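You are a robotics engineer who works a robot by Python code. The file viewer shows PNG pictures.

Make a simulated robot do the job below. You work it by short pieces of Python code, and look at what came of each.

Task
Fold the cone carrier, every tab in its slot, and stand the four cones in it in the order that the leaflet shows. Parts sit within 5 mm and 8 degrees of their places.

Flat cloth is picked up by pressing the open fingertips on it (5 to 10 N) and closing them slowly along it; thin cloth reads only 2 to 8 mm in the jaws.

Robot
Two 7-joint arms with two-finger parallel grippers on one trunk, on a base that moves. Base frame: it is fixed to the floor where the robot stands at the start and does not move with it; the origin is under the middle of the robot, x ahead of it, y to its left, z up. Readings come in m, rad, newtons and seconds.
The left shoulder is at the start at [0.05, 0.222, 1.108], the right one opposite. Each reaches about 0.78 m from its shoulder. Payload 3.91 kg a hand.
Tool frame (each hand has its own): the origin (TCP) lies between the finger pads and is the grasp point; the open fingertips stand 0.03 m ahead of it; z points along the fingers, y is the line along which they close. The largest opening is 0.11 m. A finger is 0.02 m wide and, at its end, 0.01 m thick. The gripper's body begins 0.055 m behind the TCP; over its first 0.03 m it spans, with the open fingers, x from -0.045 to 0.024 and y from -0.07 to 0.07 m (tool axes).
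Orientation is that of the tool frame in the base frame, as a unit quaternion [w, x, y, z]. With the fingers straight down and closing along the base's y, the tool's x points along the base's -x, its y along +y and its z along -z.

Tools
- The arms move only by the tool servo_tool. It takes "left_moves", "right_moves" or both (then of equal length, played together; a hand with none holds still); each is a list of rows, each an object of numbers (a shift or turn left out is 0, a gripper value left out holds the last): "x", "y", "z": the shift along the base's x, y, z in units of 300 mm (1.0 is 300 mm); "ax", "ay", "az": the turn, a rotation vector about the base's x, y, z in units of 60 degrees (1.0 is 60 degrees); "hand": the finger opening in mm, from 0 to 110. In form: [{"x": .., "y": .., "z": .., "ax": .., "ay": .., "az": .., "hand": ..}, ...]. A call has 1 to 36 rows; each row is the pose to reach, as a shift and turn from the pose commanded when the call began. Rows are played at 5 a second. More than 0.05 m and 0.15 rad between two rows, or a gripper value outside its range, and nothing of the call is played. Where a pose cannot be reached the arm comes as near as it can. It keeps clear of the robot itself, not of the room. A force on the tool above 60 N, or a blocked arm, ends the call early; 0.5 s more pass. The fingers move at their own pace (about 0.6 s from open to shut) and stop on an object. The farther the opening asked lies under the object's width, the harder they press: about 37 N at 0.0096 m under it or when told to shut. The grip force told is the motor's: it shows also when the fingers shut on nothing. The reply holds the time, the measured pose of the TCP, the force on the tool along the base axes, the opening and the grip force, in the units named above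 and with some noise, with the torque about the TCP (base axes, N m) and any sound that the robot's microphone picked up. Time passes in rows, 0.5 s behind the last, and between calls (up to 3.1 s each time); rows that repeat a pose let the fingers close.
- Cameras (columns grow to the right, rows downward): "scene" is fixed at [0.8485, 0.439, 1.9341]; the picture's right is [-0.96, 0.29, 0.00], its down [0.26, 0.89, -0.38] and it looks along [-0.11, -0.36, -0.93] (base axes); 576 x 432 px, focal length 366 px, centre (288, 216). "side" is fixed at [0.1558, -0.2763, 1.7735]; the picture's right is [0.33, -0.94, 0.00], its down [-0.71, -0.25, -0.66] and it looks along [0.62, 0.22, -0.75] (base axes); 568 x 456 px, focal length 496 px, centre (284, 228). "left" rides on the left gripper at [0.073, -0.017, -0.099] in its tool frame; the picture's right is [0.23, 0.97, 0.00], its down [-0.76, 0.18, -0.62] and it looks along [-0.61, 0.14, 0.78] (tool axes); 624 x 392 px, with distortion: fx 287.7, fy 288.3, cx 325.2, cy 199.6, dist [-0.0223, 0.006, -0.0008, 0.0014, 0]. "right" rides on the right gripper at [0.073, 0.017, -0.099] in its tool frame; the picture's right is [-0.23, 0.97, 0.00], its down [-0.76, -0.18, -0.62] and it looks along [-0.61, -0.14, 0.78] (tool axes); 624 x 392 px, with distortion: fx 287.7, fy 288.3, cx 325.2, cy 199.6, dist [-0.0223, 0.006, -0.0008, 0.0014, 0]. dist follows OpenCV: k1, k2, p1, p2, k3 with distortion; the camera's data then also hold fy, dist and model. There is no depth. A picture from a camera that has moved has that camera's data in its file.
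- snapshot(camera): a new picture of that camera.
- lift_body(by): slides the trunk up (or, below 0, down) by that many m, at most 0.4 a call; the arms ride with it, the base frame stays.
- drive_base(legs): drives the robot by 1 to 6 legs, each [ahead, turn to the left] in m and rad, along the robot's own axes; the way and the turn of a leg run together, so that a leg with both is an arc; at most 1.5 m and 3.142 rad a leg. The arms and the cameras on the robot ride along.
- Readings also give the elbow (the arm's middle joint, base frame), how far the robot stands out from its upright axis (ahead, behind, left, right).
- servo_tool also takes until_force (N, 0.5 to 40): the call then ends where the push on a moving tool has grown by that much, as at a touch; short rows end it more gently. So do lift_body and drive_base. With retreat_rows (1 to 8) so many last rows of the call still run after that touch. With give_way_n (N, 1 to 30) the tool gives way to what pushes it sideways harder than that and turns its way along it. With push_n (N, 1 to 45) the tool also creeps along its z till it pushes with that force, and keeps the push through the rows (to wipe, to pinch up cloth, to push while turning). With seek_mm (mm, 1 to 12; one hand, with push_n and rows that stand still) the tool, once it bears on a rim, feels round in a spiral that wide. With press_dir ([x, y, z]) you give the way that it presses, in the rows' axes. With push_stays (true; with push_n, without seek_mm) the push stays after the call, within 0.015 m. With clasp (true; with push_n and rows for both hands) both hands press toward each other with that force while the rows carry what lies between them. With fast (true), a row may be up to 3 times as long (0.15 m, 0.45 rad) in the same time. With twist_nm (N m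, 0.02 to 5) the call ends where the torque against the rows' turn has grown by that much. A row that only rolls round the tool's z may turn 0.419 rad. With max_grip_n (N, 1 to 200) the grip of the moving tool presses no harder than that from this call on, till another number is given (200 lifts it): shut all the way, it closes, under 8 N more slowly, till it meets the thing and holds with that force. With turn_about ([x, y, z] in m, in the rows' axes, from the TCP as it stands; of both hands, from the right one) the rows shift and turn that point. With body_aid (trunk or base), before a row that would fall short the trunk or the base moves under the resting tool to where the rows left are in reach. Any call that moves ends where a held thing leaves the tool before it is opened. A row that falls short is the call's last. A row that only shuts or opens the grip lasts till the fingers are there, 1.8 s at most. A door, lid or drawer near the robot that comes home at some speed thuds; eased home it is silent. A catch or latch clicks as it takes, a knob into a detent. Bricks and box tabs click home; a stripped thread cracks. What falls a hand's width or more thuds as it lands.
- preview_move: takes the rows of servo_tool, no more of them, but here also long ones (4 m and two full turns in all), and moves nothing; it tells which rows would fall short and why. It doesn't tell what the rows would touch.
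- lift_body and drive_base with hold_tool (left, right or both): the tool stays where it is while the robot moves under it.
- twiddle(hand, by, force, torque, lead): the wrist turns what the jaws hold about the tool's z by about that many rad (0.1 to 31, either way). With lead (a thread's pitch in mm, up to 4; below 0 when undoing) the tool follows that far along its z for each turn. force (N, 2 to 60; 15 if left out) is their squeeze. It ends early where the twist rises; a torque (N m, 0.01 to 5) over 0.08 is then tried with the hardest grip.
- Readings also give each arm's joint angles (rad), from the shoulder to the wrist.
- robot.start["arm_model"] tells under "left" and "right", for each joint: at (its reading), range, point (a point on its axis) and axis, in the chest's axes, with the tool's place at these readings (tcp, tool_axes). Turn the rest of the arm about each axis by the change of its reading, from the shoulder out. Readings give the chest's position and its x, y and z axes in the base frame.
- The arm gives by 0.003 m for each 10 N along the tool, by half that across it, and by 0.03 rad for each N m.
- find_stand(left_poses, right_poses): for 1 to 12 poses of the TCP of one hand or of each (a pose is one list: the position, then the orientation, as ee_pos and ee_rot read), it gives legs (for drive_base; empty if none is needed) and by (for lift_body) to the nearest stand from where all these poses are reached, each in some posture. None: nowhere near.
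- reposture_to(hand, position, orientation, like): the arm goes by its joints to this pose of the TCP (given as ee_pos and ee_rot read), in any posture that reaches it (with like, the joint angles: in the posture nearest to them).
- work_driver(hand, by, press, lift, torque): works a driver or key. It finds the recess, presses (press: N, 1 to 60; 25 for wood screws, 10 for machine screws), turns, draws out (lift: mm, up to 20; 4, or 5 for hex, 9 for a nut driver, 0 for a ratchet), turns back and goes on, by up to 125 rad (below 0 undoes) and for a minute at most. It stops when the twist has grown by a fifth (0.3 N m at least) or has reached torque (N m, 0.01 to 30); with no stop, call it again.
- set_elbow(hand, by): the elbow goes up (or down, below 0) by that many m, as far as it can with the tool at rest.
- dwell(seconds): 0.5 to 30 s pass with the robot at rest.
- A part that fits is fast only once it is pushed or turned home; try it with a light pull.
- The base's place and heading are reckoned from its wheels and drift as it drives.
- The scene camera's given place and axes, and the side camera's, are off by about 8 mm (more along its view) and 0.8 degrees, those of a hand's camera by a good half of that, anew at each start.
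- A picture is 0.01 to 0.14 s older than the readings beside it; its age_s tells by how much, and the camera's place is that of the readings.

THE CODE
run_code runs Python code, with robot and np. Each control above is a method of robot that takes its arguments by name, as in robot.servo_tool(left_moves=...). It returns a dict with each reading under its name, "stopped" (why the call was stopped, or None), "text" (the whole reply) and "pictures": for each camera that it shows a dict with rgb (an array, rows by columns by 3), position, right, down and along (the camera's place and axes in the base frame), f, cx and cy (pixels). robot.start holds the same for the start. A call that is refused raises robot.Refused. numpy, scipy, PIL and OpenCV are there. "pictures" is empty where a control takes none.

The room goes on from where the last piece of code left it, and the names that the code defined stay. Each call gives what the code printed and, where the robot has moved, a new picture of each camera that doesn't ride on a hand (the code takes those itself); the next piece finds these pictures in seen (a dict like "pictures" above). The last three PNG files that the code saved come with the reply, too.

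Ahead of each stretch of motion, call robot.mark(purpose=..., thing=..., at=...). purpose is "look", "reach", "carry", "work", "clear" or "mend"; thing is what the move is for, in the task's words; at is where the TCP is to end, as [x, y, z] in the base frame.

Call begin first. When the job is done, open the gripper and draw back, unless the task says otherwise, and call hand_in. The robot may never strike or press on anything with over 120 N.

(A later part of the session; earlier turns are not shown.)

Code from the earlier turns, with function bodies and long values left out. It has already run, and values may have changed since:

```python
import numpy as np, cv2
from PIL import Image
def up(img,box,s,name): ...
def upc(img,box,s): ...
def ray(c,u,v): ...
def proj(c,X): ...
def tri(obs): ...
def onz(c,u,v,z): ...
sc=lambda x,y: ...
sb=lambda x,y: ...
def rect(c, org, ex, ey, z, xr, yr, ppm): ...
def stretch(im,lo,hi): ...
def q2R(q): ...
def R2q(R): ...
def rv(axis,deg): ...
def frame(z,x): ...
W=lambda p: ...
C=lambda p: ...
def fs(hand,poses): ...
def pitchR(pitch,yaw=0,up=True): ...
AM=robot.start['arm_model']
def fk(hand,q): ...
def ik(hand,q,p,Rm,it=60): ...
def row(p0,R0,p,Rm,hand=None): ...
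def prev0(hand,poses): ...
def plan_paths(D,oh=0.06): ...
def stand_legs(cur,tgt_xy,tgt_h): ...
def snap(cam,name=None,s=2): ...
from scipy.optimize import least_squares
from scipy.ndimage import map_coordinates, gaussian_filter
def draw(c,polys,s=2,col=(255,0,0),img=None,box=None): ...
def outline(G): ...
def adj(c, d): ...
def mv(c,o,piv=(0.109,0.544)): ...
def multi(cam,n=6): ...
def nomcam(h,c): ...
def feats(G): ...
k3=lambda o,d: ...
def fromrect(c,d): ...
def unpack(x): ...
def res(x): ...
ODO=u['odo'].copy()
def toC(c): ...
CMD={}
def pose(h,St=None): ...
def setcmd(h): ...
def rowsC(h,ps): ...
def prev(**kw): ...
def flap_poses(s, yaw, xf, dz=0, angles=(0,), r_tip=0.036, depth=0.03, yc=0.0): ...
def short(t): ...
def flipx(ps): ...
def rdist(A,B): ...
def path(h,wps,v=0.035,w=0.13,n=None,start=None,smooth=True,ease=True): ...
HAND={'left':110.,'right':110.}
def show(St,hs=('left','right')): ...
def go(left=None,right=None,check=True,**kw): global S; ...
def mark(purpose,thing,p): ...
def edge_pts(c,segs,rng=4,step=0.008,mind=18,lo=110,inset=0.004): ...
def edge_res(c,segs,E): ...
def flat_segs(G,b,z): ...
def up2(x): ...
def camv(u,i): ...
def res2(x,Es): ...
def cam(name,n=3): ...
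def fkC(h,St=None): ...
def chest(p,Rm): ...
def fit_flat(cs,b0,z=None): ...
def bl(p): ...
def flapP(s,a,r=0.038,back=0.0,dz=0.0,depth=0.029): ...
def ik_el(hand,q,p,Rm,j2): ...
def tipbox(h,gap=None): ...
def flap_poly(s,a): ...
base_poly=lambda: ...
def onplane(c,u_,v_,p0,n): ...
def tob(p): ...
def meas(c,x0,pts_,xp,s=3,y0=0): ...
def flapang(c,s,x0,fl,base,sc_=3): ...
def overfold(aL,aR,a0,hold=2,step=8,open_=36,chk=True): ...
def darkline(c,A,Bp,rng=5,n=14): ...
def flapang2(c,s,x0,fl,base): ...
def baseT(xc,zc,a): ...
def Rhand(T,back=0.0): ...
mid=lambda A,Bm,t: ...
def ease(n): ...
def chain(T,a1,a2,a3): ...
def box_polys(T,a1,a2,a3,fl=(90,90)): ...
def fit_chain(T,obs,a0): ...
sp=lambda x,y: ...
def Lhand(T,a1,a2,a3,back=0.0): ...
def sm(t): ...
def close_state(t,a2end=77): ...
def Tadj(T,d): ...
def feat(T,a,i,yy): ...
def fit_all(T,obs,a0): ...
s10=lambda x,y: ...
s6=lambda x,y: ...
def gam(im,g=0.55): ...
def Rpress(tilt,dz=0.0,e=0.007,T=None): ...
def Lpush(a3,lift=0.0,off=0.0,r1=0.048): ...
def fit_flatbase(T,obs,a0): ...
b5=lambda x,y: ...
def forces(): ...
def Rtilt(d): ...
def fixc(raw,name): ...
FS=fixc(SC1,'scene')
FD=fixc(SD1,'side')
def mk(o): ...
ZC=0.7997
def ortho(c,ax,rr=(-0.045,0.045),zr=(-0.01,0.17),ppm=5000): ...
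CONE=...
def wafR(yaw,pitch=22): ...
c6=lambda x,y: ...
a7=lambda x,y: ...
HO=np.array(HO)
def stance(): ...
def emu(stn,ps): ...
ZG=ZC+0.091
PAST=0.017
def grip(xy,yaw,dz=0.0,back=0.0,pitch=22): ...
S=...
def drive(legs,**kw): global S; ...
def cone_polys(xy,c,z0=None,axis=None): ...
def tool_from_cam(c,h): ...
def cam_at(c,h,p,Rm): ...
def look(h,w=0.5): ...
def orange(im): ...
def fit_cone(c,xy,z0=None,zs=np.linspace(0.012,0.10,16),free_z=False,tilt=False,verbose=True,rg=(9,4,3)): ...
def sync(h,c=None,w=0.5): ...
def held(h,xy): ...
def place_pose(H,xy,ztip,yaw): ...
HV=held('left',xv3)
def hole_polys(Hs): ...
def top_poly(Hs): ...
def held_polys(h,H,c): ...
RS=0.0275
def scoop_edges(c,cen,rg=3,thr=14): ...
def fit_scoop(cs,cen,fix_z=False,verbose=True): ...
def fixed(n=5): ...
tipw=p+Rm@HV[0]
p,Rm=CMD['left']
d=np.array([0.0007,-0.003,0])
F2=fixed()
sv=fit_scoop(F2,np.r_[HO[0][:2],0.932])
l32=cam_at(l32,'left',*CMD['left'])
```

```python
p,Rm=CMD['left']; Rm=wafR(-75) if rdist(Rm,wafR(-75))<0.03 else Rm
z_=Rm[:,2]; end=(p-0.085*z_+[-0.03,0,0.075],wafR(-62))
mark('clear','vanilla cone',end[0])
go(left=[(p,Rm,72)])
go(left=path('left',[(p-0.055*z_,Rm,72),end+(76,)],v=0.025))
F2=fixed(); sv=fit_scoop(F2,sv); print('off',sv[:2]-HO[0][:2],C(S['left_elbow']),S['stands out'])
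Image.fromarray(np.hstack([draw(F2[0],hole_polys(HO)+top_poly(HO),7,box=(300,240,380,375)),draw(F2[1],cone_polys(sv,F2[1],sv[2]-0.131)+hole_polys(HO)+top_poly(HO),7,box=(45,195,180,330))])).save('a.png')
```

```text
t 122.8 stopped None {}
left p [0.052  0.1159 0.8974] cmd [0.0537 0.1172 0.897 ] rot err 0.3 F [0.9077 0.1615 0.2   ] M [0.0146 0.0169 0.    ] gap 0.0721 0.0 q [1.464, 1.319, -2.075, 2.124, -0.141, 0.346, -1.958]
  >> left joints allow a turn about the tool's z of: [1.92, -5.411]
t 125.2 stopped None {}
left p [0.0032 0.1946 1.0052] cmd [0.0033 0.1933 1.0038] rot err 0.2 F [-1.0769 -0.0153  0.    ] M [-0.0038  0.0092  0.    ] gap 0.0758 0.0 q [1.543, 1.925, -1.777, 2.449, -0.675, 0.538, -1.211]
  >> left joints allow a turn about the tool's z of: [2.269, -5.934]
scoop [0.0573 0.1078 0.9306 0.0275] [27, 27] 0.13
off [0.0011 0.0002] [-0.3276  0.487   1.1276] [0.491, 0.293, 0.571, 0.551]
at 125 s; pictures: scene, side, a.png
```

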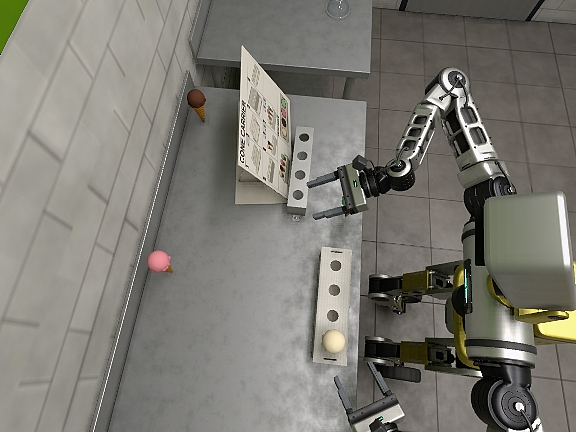

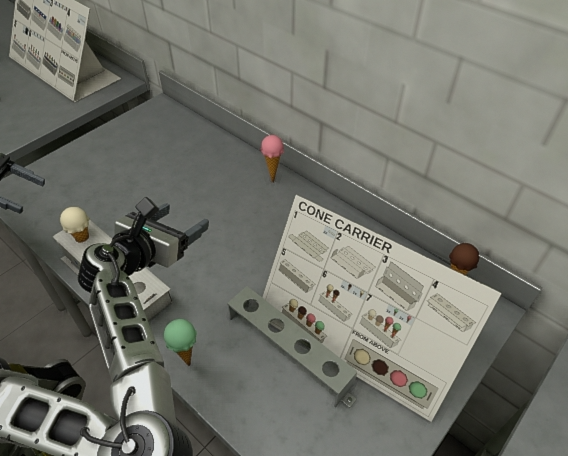

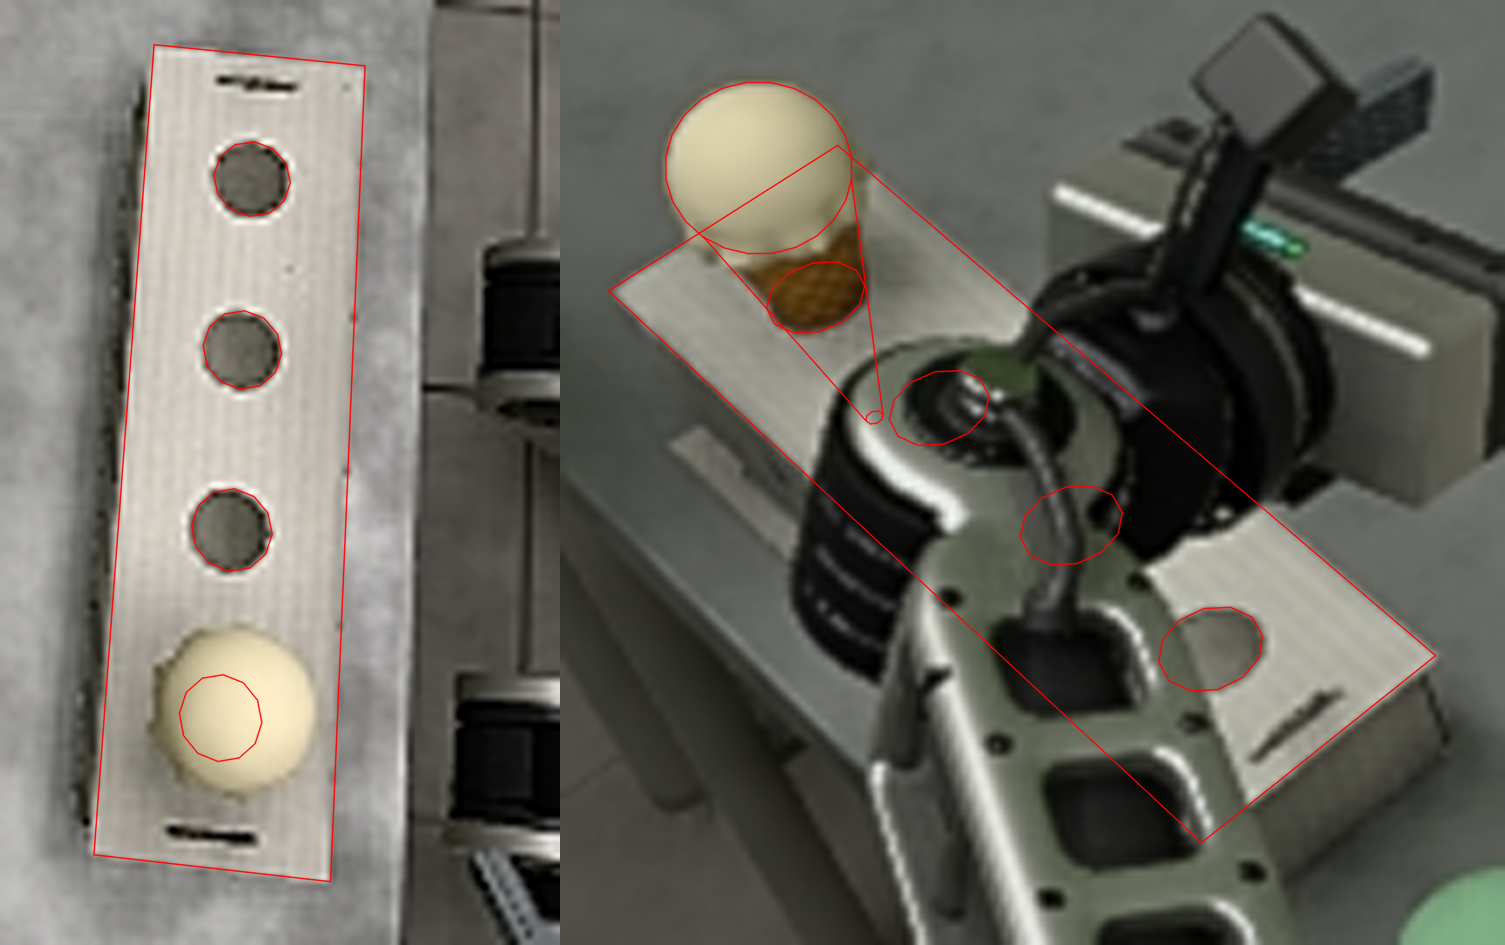

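```python
from scipy.spatial import cKDTree
print('glass',onz(FS,338,9,0.85),'cabinet',onz(FS,402,10,0.0),onz(FS,530,21,0.0))
def quad(a,b,c,d,n=40):
    s,t=np.meshgrid(np.linspace(0,1,n),np.linspace(0,1,n)); s=s.ravel()[:,None];t=t.ravel()[:,None]
    return (1-t)*((1-s)*np.array(a)+s*np.array(b))+t*((1-s)*np.array(d)+s*np.array(c))
TL,TR,BR,BL=[0.3515,-0.3021,1.064],[0.4039,-0.7167,1.0655],[0.2568,-0.7361,0.805],[0.205,-0.322,0.805]
OB={'leaf':np.r_[quad(TL,TR,BR,BL,60),quad([0.33,-0.32,1.02],[0.378,-0.70,1.02],[0.45,-0.71,0.805],[0.397,-0.30,0.805])],
'wall':quad([0.62,-1.3,0.8],[0.62,0.3,0.8],[0.635,0.3,1.5],[0.635,-1.3,1.5],130),
'top':quad([-0.029,-0.765,0.8],[0.62,-0.765,0.8],[0.62,0.52,0.8],[-0.029,0.52,0.8],110),
'top2':quad([-0.03,-0.85,0.86],[0.62,-0.85,0.86],[0.62,-1.5,0.86],[-0.03,-1.5,0.86],70),
'rack':quad([0.16,-0.285,0.868],[0.217,-0.285,0.868],[0.217,-0.575,0.868],[0.16,-0.575,0.868],25),
'box':quad([0.011,-0.162,0.867],[0.101,-0.162,0.867],[0.101,0.162,0.867],[0.011,0.162,0.867],40)}
def cone_pts(xy):
    o=[]
    for z in np.arange(0,0.16,0.006):
        r=0.003+0.192*z if z<0.11 else (0.031 if z<0.125 else np.sqrt(max(0.0285**2-(z-0.13)**2,0)))
        o+=[[xy[0]+r*np.cos(t),xy[1]+r*np.sin(t),ZC+z] for t in np.linspace(0,2*np.pi,20)]
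    return np.array(o)
CONE.update(str=np.array([0.552,-0.0519]),mint=np.array([0.025,-0.2949]),choc=np.array([0.5585,-0.6096]))
OB.update(van=cone_pts(HO[0]),mint=cone_pts(CONE['mint']),strw=cone_pts(CONE['str']),choc=cone_pts(CONE['choc']))
gl=onz(FS,338,9,0.85); OB['glass']=np.array([[gl[0]+0.05*np.cos(t),gl[1]+0.05*np.sin(t),z] for t in np.linspace(0,6.28,16) for z in np.linspace(0.86,1.07,10)])
KD={k:cKDTree(v) for k,v in OB.items()}
def hand_pts(h,gap,holding=False):
    s=-1 if h=='left' else 1
    o=[[x,y,z] for x in (-0.03,0.024) for y in np.linspace(-0.07,0.07,8) for z in (-0.055,-0.085,-0.11)]+[[-0.045,y,z] for y in (-0.025,0,0.025) for z in(-0.055,-0.09)]
    o+=[[x,sg*(gap/2+t),z] for x in(-.01,.01) for sg in(1,-1) for z in np.linspace(-0.055,0.03,9) for t in (0,0.01 if z>0.005 else 0.016)]
    o+=[[x,0.017*s+y,z] for x in(0.06,0.105) for y in(-0.02,0.02) for z in(-0.09,-0.135)]
    if holding: o+=[list(np.array([-0.085,0,0.046])+np.array([0.927,0,-0.374])*t) for t in (0,0.02,0.04)]
    return np.array(o)
def clearance(h,q,stn,gap=0.076,holding=False,skip=()):
    t,Rt,P_,_=fk(h,q); Rz=rv([0,0,1],stn[2]); o=np.array([stn[0],stn[1],stn[3]]); Wf=lambda p:(np.array(p)@Rz.T)+o
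    parts={'upper':(np.linspace(P_[1],P_[3],10),0.06),'fore':(np.linspace(P_[3],P_[5],12),0.048),'wrist':(np.linspace(P_[5],t-0.12*Rt[:,2],4),0.048),'hand':(t+hand_pts(h,gap,holding)@Rt.T,0)}
    res=[(KD[k].query(Wf(p))[0].min()-r,n,k) for n,(p,r) in parts.items() for k in KD if k not in skip]
    res.sort(); return [(round(d,3),n,k) for d,n,k in res[:2]],Wf(P_[3])
def sim(h,q,stn,ps,every=1,**kw):
    Rz=rv([0,0,1],stn[2]); o=np.array([stn[0],stn[1],stn[3]])
    for i,t in enumerate(ps):
        q,e,ea,_=ik(h,q,Rz.T@(t[0]-o),Rz.T@t[1],it=8)
        if i%every==0 or i==len(ps)-1:
            c,el=clearance(h,q,stn,**kw); print(i,t[0].round(3),'q',q.round(2),'e %.3f'%e,'el',el.round(2),c)
    return q
def in_stance(h,stn):
    c=stance(); Rr=rv([0,0,1],stn[2]-c[2]); return Rr@(CMD[h][0]-[c[0],c[1],c[3]])+[stn[0],stn[1],stn[3]],Rr@CMD[h][1]
sC=(-0.255,-0.97,88,1.13); YC=62
st0=in_stance('right',sC); print(st0[0])
wpC=[(np.array([0.17,-0.56,1.17]),wafR(85)),(np.array([0.40,-0.70,1.18]),wafR(68)),(np.array([0.495,-0.785,1.10]),wafR(YC+3)),grip(CONE['choc'],YC,0.015,back=0.125),grip(CONE['choc'],YC,back=0.055)]
pc=path('right',wpC,start=st0,v=0.04)+[grip(CONE['choc'],YC)]
sim('right',S['right_joint angles'],sC,pc,every=2,skip=('choc',))
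print(prev(right=emu(sC,pc)))
```

```text
glass [ 0.1077 -1.1735  0.85  ] cabinet [-0.4023 -2.2806  0.    ] [-1.3108 -2.2655  0.    ]
[-0.0688 -0.5319  1.1078]
0 [-0.049 -0.532  1.115] q [ 1.97  1.26 -1.74  2.46  0.73 -0.99 -1.89] e 0.000 el [ 0.25 -0.84  1.17] [(np.float64(0.161), 'upper', 'leaf'), (np.float64(0.173), 'fore', 'leaf')]
2 [ 0.029 -0.537  1.14 ] q [ 2.01  1.48 -1.65  2.42  0.93 -0.98 -2.13] e 0.000 el [ 0.26 -0.9   1.15] [(np.float64(0.16), 'upper', 'glass'), (np.float64(0.181), 'upper', 'leaf')]
4 [ 0.104 -0.548  1.16 ] q [ 2.    1.65 -1.55  2.34  1.09 -0.99 -2.34] e 0.000 el [ 0.27 -0.94  1.13] [(np.float64(0.139), 'upper', 'glass'), (np.float64(0.192), 'fore', 'glass')]
6 [ 0.176 -0.561  1.17 ] q [ 1.96  1.77 -1.46  2.24  1.18 -0.99 -2.5 ] e 0.000 el [ 0.26 -0.98  1.12] [(np.float64(0.119), 'upper', 'glass'), (np.float64(0.159), 'fore', 'glass')]
8 [ 0.247 -0.59   1.175] q [ 1.92  1.9  -1.39  2.13  1.29 -0.96 -2.7 ] e 0.000 el [ 0.25 -1.01  1.11] [(np.float64(0.092), 'upper', 'glass'), (np.float64(0.123), 'fore', 'glass')]
10 [ 0.316 -0.635  1.178] q [ 1.88  2.04 -1.31  2.02  1.42 -0.95 -2.9 ] e 0.000 el [ 0.24 -1.05  1.1 ] [(np.float64(0.063), 'upper', 'glass'), (np.float64(0.086), 'fore', 'glass')]
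12 [ 0.379 -0.684  1.18 ] q [ 1.86  2.13 -1.27  1.88  1.53 -0.95 -3.  ] e 0.000 el [ 0.23 -1.07  1.1 ] [(np.float64(0.041), 'upper', 'glass'), (np.float64(0.06), 'fore', 'glass')]
14 [ 0.44  -0.734  1.167] q [ 1.97  2.18 -1.3   1.69  1.61 -1.01 -3.  ] e 0.000 el [ 0.22 -1.08  1.08] [(np.float64(0.029), 'upper', 'glass'), (np.float64(0.048), 'fore', 'glass')]
16 [ 0.491 -0.782  1.115] q [ 2.22  2.23 -1.43  1.52  1.59 -1.1  -3.  ] e 0.000 el [ 0.21 -1.07  1.03] [(np.float64(0.032), 'upper', 'glass'), (np.float64(0.048), 'fore', 'glass')]
18 [ 0.496 -0.773  1.051] q [ 2.29  2.31 -1.62  1.53  1.58 -0.95 -3.  ] e 0.000 el [ 0.2  -1.08  1.01] [(np.float64(0.022), 'upper', 'glass'), (np.float64(0.035), 'fore', 'glass')]
20 [ 0.498 -0.734  0.973] q [ 2.32  2.32 -1.9   1.5   1.58 -0.68 -3.  ] e 0.000 el [ 0.19 -1.07  1.  ] [(np.float64(0.026), 'upper', 'glass'), (np.float64(0.038), 'fore', 'glass')]
22 [ 0.518 -0.682  0.925] q [ 2.55  2.22 -2.17  1.28  1.58 -0.57 -3.  ] e 0.001 el [ 0.21 -1.02  0.98] [(np.float64(0.033), 'hand', 'leaf'), (np.float64(0.049), 'hand', 'wall')]
24 [ 0.553 -0.62   0.896] q [ 2.97  2.14 -2.49  0.91  1.61 -0.54 -3.  ] e 0.026 el [ 0.23 -0.95  0.98] [(np.float64(0.015), 'hand', 'wall'), (np.float64(0.022), 'hand', 'top')]
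right hand would fall short: row 13, 14, 15, 16, 17, 18, 19, 20, 21, 22, 23, 24, 25 (row 13: joint 7 at its end (1 is at the shoulder); short by 0.031 m and 0.035 rad; another posture of the arm reaches the last pose; with body_aid the robot looks for a place from which the rows are in reach)
at 125 s; pictures: scene, side
```

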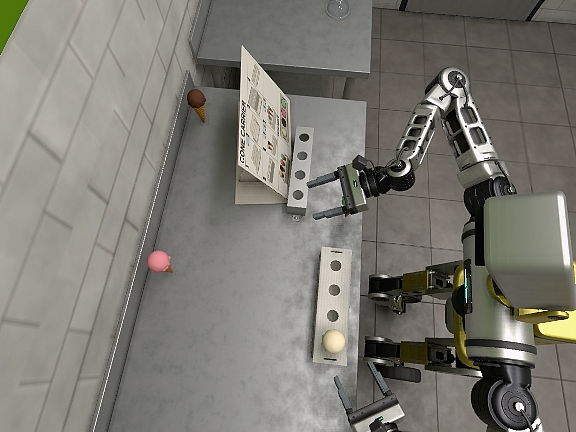

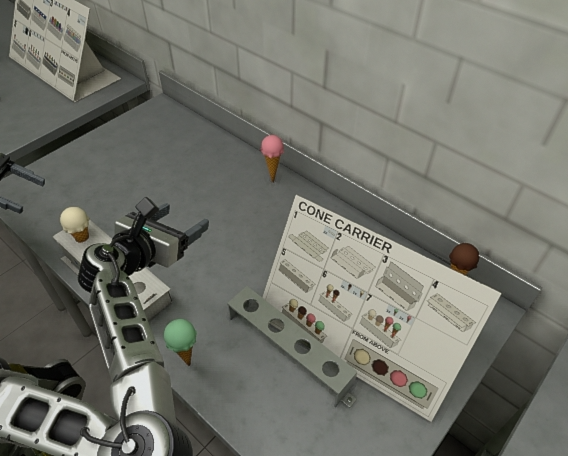

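```python
def clearance(h,q,stn,gap=0.076,holding=False,skip=()):
    t,Rt,P_,_=fk(h,q); Rz=rv([0,0,1],stn[2]); o=np.array([stn[0],stn[1],stn[3]]); Wf=lambda p:(np.array(p)@Rz.T)+o
    parts={'upper':(np.linspace(P_[1],P_[3],10),0.06),'fore':(np.linspace(P_[3],P_[5],12),0.048),'wrist':(np.linspace(P_[5],t-0.12*Rt[:,2],4),0.048),'hand':(t+hand_pts(h,gap,holding)@Rt.T,0)}
    res=[(KD[k].query(Wf(p))[0].min()-r,n,k) for n,(p,r) in parts.items() for k in KD if k not in skip and not(n=='hand' and k=='top')]
    res.sort(); return ' '.join('%s-%s %.0f'%(n,k,d*1000) for d,n,k in res[:3]),Wf(P_[3])
sC=(-0.25,-0.91,88,1.16); YC=62
st0=in_stance('right',sC); print(st0[0])
wpC=[(np.array([0.10,-0.58,1.16]),wafR(115,5)),(np.array([0.33,-0.66,1.18]),wafR(92,3)),(np.array([0.46,-0.745,1.16]),wafR(72,8)),(np.array([0.505,-0.765,1.07]),wafR(YC+2,15)),grip(CONE['choc'],YC,0.01,back=0.11),grip(CONE['choc'],YC,back=0.055)]
pc=path('right',wpC,start=st0,v=0.04)+[grip(CONE['choc'],YC,back=0.03),grip(CONE['choc'],YC)]
q=sim('right',S['right_joint angles'],sC,pc,every=2,skip=('choc',))
print(prev(right=emu(sC,pc)))
print('other branch'); 
q=sim('right',[2.3,1.7,-2.0,0.9,-0.4,0.6,-1.2],sC,[pc[-1]]*4+pc[::-1],every=3,skip=('choc',))
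```

```text
[-0.0638 -0.4719  1.1378]
0 [-0.049 -0.484  1.14 ] q [ 1.95  1.31 -1.75  2.51  0.68 -0.94 -1.88] e 0.000 el [ 0.26 -0.79  1.19] upper-leaf 145 fore-leaf 157 hand-mint 218
2 [ 0.014 -0.531  1.15 ] q [ 1.88  1.78 -1.67  2.51  0.88 -0.59 -2.28] e 0.037 el [ 0.27 -0.92  1.14] upper-glass 182 upper-leaf 196 fore-leaf 200
4 [ 0.081 -0.57   1.158] q [ 0.9   2.27 -1.08  2.5   1.2   0.29 -2.59] e 0.000 el [ 0.21 -1.01  1.28] upper-glass 175 fore-glass 205 hand-leaf 214
6 [ 0.151 -0.6    1.166] q [ 0.91  2.43 -1.24  2.37  0.91  0.53 -2.33] e 0.000 el [ 0.18 -1.04  1.3 ] hand-leaf 164 upper-glass 169 fore-leaf 182
8 [ 0.226 -0.623  1.174] q [ 0.97  2.49 -1.33  2.2   0.78  0.62 -2.18] e 0.000 el [ 0.16 -1.06  1.29] hand-leaf 121 wrist-leaf 145 fore-leaf 157
10 [ 0.3   -0.647  1.179] q [ 1.01  2.49 -1.4   2.02  0.7   0.67 -2.07] e 0.000 el [ 0.16 -1.06  1.28] hand-leaf 91 wrist-leaf 112 fore-leaf 145
12 [ 0.371 -0.684  1.178] q [ 1.03  2.49 -1.46  1.84  0.64  0.69 -1.99] e 0.000 el [ 0.16 -1.07  1.28] hand-leaf 78 wrist-leaf 107 upper-glass 148
14 [ 0.438 -0.731  1.167] q [ 1.05  2.49 -1.54  1.67  0.6   0.69 -1.92] e 0.000 el [ 0.16 -1.07  1.27] hand-leaf 89 wrist-leaf 127 hand-wall 135
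16 [ 0.486 -0.757  1.131] q [ 1.07  2.43 -1.62  1.54  0.57  0.63 -1.91] e 0.000 el [ 0.18 -1.06  1.26] hand-leaf 68 hand-wall 85 wrist-leaf 130
18 [ 0.505 -0.763  1.052] q [ 1.2   2.34 -1.79  1.49  0.56  0.52 -2.  ] e 0.000 el [ 0.2  -1.06  1.22] hand-leaf 58 hand-wall 63 wrist-leaf 111
20 [ 0.505 -0.732  0.976] q [ 1.4   2.21 -1.97  1.45  0.55  0.39 -2.09] e 0.000 el [ 0.22 -1.04  1.18] hand-leaf 44 hand-wall 62 wrist-leaf 84
22 [ 0.518 -0.682  0.925] q [ 1.64  2.04 -2.18  1.3   0.55  0.32 -2.13] e 0.000 el [ 0.24 -1.    1.14] hand-leaf 14 hand-wall 47 wrist-leaf 54
24 [ 0.54  -0.645  0.907] q [ 1.83  1.88 -2.4   1.1   0.61  0.36 -2.13] e 0.000 el [ 0.26 -0.95  1.13] hand-leaf 15 hand-wall 25 wrist-leaf 43
25 [ 0.553 -0.62   0.896] q [ 1.95  1.74 -2.57  0.95  0.86  0.44 -2.22] e 0.048 el [ 0.27 -0.91  1.13] hand-wall 7 fore-leaf 40 hand-leaf 42
right hand would fall short: row 2, 3, 4, 5, 6, 7, 8, 9, 10, 11, 12, 13, 14 (row 2: joint 4 at its end (1 is at the shoulder); short by 0.036 m and 0.07 rad; another posture of the arm reaches the last pose; with body_aid the robot looks for a place from which the rows are in reach)
other branch
0 [ 0.553 -0.62   0.896] q [ 2.48  2.   -2.57  0.94 -0.44  0.38 -1.46] e 0.010 el [ 0.25 -0.93  1.06] hand-wall 9 hand-leaf 29 wrist-leaf 46
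3 [ 0.553 -0.62   0.896] q [ 2.52  2.02 -2.56  0.94 -0.56  0.39 -1.39] e 0.000 el [ 0.24 -0.93  1.05] hand-wall 12 hand-leaf 24 wrist-leaf 42
6 [ 0.529 -0.665  0.916] q [ 2.16  2.14 -2.26  1.21 -0.62  0.34 -1.29] e 0.000 el [ 0.23 -0.99  1.07] hand-leaf 15 hand-wall 37 wrist-leaf 48
9 [ 0.505 -0.732  0.976] q [ 1.85  2.33 -1.95  1.45 -0.61  0.4  -1.23] e 0.000 el [ 0.2  -1.06  1.1 ] upper-glass 40 hand-leaf 44 fore-glass 52
12 [ 0.502 -0.764  1.09 ] q [ 1.69  2.41 -1.64  1.49 -0.55  0.58 -1.17] e 0.000 el [ 0.18 -1.08  1.13] upper-glass 32 fore-glass 44 hand-leaf 57
15 [ 0.438 -0.731  1.167] q [ 1.67  2.45 -1.46  1.67 -0.51  0.66 -1.1 ] e 0.000 el [ 0.17 -1.09  1.14] upper-glass 28 fore-glass 40 hand-leaf 89
18 [ 0.335 -0.663  1.18 ] q [ 1.74  2.42 -1.49  1.93 -0.49  0.63 -1.08] e 0.000 el [ 0.18 -1.08  1.13] upper-glass 26 fore-glass 38 hand-leaf 84
21 [ 0.226 -0.623  1.174] q [ 1.72  2.4  -1.51  2.2  -0.5   0.52 -1.04] e 0.000 el [ 0.18 -1.08  1.13] upper-glass 34 fore-glass 46 hand-leaf 121
24 [ 0.115 -0.587  1.162] q [ 1.63  2.25 -1.52  2.43 -0.54  0.32 -0.99] e 0.000 el [ 0.21 -1.05  1.15] upper-glass 80 fore-glass 92 hand-leaf 187
27 [ 0.014 -0.531  1.15 ] q [ 0.42  2.17 -0.48  2.51 -0.27 -0.35 -0.88] e 0.039 el [ 0.22 -0.93  1.31] upper-glass 219 upper-top2 240 hand-leaf 258
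29 [-0.049 -0.484  1.14 ] q [-0.19  2.39  0.21  2.51  0.18 -0.61 -0.93] e 0.000 el [ 0.18 -0.81  1.37] hand-mint 218 upper-glass 238 upper-top2 240
at 125 s; pictures: scene, side
```

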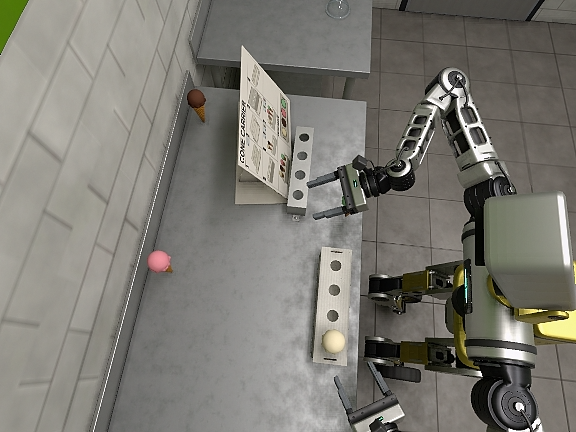

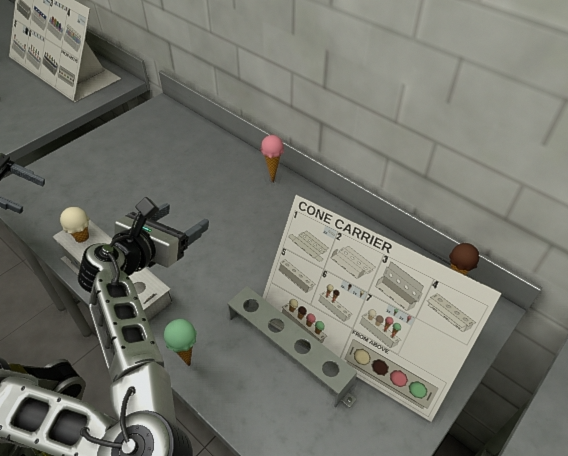

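```python
import inspect, types
names=[k for k,v in globals().items() if isinstance(v,types.FunctionType)]
print(names)
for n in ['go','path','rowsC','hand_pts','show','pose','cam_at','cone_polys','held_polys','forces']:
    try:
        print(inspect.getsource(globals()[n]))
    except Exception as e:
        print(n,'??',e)
print({k:(len(v),np.min(v,0).round(3),np.max(v,0).round(3)) for k,v in OB.items()})
print(ZG,PAST,RS,ODO)
print(AM['right']['range'],AM['left']['range'])
print(stance(),CMD,HAND)
print(S['text'])
F2=fixed()
from PIL import Image
for c,n in zip(F2,('scene','side')):
    Image.fromarray(cv2.resize(c['rgb'],None,fx=2,fy=2,interpolation=cv2.INTER_CUBIC)).save(n+'.png')
```

```text
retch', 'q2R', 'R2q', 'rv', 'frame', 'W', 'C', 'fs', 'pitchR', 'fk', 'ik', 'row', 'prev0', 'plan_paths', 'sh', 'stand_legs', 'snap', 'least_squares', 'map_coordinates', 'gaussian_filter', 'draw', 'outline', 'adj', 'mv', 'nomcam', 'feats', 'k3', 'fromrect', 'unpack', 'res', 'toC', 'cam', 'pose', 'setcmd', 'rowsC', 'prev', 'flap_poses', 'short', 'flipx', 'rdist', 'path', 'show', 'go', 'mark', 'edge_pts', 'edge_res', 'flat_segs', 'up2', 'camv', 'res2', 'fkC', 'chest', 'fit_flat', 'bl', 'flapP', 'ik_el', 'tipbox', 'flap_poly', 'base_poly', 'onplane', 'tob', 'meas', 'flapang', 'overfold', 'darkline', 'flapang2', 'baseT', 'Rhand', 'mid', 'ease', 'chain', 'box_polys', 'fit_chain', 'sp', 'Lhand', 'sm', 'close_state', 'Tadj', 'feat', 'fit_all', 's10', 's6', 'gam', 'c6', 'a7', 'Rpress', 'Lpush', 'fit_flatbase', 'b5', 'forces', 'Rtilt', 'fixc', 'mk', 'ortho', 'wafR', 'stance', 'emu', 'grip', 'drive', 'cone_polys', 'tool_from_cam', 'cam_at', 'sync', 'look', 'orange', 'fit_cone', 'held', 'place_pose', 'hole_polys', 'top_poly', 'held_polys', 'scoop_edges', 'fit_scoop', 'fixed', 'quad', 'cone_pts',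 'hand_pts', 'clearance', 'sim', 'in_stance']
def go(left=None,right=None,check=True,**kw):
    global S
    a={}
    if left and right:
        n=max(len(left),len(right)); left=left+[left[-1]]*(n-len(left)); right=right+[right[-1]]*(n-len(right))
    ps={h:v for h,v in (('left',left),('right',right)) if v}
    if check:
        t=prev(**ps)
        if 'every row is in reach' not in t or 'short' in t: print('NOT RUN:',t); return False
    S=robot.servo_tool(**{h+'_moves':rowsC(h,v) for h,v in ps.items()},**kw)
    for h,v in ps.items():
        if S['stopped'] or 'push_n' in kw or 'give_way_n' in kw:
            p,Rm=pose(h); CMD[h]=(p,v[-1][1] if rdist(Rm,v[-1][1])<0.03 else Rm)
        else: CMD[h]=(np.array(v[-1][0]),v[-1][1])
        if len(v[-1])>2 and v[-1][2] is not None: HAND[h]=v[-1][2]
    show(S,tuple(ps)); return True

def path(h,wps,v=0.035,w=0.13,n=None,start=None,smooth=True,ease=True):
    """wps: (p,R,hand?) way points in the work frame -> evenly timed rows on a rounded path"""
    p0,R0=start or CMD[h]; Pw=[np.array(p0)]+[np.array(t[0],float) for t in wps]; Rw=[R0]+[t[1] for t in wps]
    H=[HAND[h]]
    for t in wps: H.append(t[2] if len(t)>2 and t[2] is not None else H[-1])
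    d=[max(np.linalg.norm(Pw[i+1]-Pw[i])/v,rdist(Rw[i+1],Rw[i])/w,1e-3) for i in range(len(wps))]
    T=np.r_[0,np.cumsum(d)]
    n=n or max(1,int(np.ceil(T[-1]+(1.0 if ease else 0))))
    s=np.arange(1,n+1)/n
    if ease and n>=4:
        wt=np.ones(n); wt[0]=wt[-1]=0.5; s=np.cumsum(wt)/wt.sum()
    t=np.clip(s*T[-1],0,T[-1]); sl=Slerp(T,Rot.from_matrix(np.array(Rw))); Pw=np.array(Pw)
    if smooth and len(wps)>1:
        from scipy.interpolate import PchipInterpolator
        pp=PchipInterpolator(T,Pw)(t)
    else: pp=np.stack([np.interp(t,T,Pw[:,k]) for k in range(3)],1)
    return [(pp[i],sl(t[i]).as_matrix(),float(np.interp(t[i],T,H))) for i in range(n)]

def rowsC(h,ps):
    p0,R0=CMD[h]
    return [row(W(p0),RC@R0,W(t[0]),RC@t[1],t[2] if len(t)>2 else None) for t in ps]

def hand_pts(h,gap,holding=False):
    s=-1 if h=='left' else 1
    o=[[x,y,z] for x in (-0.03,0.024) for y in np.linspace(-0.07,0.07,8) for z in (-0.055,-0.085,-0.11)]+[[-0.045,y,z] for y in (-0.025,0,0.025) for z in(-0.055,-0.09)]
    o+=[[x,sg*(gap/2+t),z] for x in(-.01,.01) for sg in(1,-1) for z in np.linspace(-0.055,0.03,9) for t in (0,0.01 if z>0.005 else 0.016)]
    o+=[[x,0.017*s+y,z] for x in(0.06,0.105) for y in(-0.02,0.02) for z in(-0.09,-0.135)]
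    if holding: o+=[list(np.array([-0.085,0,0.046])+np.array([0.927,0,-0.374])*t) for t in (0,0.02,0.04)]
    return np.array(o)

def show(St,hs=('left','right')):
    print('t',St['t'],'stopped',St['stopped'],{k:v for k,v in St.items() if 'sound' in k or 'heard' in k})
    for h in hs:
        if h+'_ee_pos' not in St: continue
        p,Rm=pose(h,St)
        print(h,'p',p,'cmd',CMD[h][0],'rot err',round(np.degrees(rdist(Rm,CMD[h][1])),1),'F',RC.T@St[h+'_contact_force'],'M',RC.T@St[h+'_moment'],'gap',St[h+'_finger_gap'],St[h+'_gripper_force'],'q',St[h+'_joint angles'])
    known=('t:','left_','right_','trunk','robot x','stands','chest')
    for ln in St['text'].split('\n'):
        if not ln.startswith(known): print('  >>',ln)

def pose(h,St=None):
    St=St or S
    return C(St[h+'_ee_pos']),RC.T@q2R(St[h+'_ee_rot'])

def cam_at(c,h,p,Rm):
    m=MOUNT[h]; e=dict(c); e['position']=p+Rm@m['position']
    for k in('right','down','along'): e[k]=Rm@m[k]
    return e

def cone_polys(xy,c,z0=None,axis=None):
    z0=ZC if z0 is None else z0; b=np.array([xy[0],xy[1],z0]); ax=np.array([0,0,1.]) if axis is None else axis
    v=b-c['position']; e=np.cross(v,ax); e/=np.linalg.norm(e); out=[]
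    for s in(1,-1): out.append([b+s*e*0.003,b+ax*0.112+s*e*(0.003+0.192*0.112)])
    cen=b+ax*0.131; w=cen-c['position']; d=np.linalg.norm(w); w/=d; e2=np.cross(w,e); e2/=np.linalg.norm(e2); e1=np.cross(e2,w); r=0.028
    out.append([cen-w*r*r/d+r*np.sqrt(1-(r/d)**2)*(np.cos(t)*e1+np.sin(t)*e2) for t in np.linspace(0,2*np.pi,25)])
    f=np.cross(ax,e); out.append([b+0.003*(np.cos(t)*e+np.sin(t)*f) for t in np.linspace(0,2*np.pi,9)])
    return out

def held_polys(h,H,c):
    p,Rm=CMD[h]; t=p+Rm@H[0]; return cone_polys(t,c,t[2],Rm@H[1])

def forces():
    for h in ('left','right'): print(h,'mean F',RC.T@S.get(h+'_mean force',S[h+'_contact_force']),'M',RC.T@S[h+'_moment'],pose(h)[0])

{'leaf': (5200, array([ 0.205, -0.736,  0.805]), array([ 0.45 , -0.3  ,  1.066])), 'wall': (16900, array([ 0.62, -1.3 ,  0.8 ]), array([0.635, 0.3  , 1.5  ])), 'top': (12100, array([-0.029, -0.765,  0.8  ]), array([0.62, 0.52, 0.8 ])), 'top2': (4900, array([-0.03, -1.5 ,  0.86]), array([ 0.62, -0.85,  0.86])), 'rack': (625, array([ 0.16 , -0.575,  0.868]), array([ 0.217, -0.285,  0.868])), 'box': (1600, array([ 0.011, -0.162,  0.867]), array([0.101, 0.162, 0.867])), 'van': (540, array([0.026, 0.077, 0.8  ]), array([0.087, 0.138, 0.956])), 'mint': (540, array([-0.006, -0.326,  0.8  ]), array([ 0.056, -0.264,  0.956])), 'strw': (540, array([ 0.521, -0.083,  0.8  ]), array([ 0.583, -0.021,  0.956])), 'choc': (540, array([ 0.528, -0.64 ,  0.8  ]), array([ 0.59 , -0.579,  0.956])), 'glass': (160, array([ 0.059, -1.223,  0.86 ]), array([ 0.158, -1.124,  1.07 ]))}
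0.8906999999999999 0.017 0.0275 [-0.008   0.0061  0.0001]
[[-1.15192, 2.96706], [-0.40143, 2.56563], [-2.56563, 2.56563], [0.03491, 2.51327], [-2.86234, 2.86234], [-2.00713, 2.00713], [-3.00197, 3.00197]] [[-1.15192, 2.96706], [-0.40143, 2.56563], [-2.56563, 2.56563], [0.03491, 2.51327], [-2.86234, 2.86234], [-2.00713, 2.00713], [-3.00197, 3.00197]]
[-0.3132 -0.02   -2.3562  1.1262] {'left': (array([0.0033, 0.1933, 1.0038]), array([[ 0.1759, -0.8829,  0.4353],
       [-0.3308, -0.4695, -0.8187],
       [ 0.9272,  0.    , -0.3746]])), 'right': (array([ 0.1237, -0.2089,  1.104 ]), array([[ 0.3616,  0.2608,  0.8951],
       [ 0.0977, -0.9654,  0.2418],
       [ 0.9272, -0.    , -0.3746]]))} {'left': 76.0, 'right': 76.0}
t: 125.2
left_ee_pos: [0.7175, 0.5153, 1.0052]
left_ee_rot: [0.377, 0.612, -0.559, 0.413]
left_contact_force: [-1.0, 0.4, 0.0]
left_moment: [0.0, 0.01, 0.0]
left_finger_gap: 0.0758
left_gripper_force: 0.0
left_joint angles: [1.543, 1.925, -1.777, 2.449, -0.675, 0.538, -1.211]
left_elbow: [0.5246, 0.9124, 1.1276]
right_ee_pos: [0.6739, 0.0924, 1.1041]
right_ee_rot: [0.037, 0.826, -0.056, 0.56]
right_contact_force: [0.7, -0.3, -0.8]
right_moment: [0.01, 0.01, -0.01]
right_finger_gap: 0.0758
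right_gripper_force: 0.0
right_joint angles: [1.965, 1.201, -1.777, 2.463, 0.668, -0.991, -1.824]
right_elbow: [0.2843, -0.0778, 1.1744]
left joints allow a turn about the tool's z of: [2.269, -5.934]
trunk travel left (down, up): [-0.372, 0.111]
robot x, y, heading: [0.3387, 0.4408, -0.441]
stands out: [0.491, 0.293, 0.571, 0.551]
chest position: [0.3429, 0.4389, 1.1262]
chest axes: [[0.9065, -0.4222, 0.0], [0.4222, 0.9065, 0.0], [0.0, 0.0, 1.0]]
at 125 s; pictures: scene.png, side.png
```

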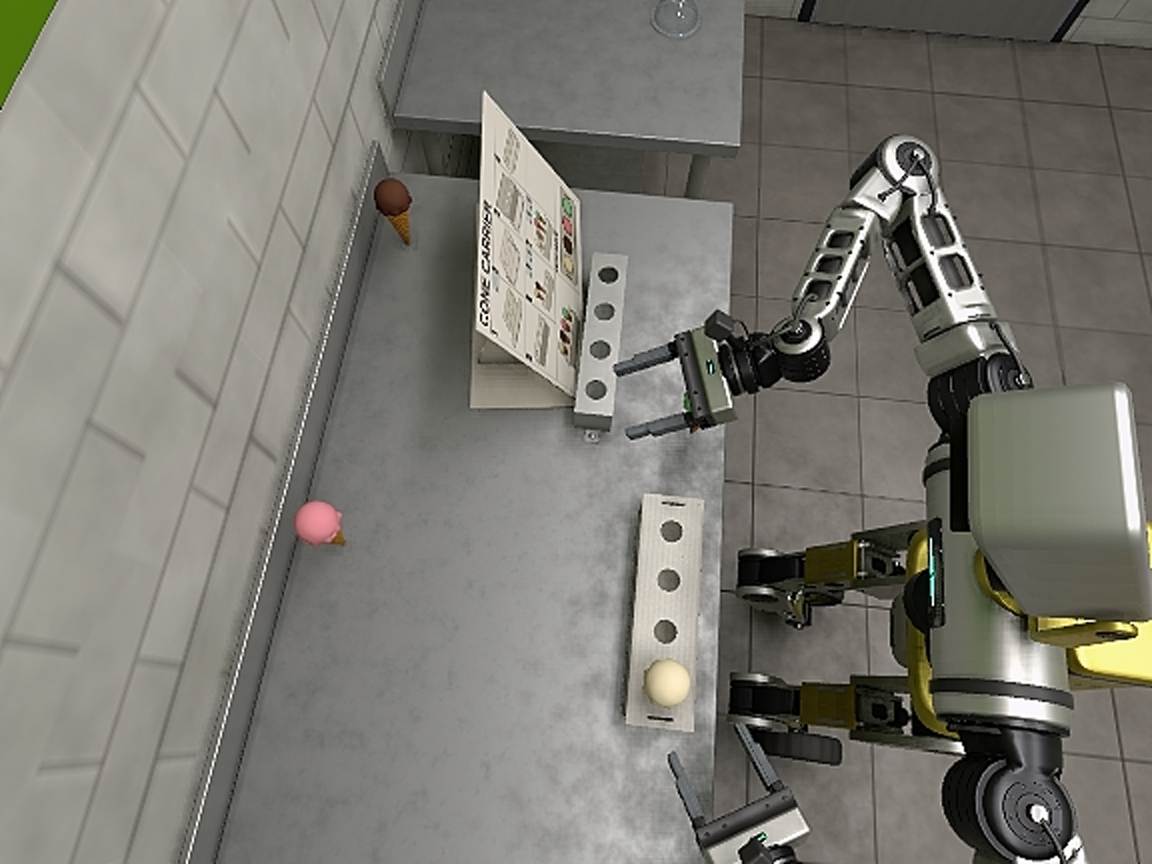

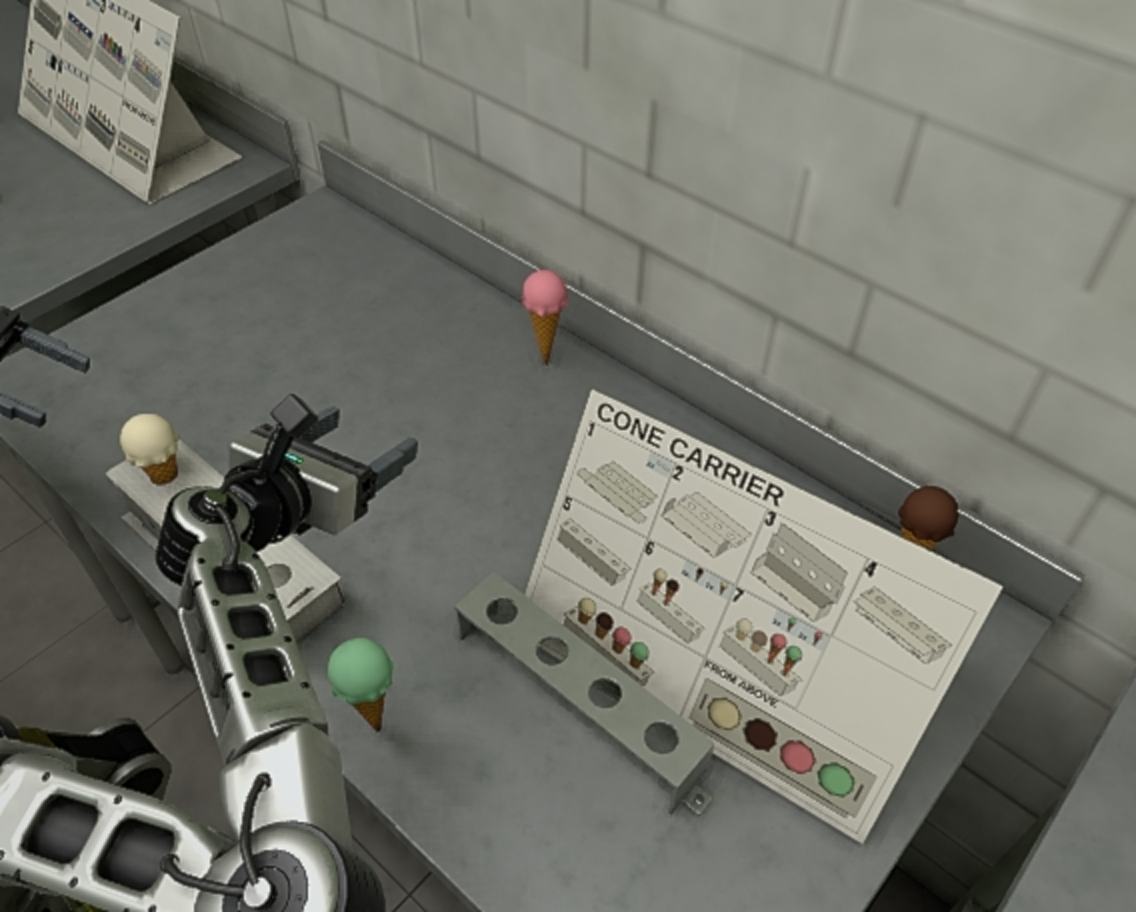

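```python
sc,sd=F2
for nm,uv in (('knee R',(738/2,567/2)),('knee L',(730/2,700/2)),('wheel L front',(757/2,745/2)),('wheel L rear',(840/2,752/2)),('wheelR?',(800/2,620/2))):
    print(nm,[onz(sc,*uv,z).round(3) for z in (0.1,0.3,0.5,0.7)])
a=cv2.resize(sc['rgb'][230:410,340:576],None,fx=5,fy=5,interpolation=cv2.INTER_CUBIC)
Image.fromarray(a).save('a.png')
b=cv2.resize(sd['rgb'][200:456,0:200],None,fx=4,fy=4,interpolation=cv2.INTER_CUBIC)
Image.fromarray(b).save('b.png')
st=robot.start['pictures']
Image.fromarray(np.hstack([cv2.resize(st['scene']['rgb'],(864,648)),cv2.resize(st['side']['rgb'],(807,648))])).save('c.png')
print(sc['position'],sd['position'])
```

```text
knee R [array([-0.193, -0.234,  0.1  ]), array([-0.153, -0.19 ,  0.3  ]), array([-0.113, -0.146,  0.5  ]), array([-0.074, -0.101,  0.7  ])]
knee L [array([-0.182,  0.079,  0.1  ]), array([-0.143,  0.089,  0.3  ]), array([-0.105,  0.099,  0.5  ]), array([-0.067,  0.109,  0.7  ])]
wheel L front [array([-0.246,  0.17 ,  0.1  ]), array([-0.2 ,  0.17,  0.3 ]), array([-0.155,  0.169,  0.5  ]), array([-0.109,  0.169,  0.7  ])]
wheel L rear [array([-0.433,  0.164,  0.1  ]), array([-0.367,  0.165,  0.3  ]), array([-0.301,  0.165,  0.5  ]), array([-0.235,  0.166,  0.7  ])]
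wheelR? [array([-0.345, -0.121,  0.1  ]), array([-0.289, -0.089,  0.3  ]), array([-0.232, -0.057,  0.5  ]), array([-0.176, -0.025,  0.7  ])]
[0.1668 0.1685 1.9171] [-0.1989 -0.747   1.7697]
at 125 s; pictures: a.png, b.png, c.png
```

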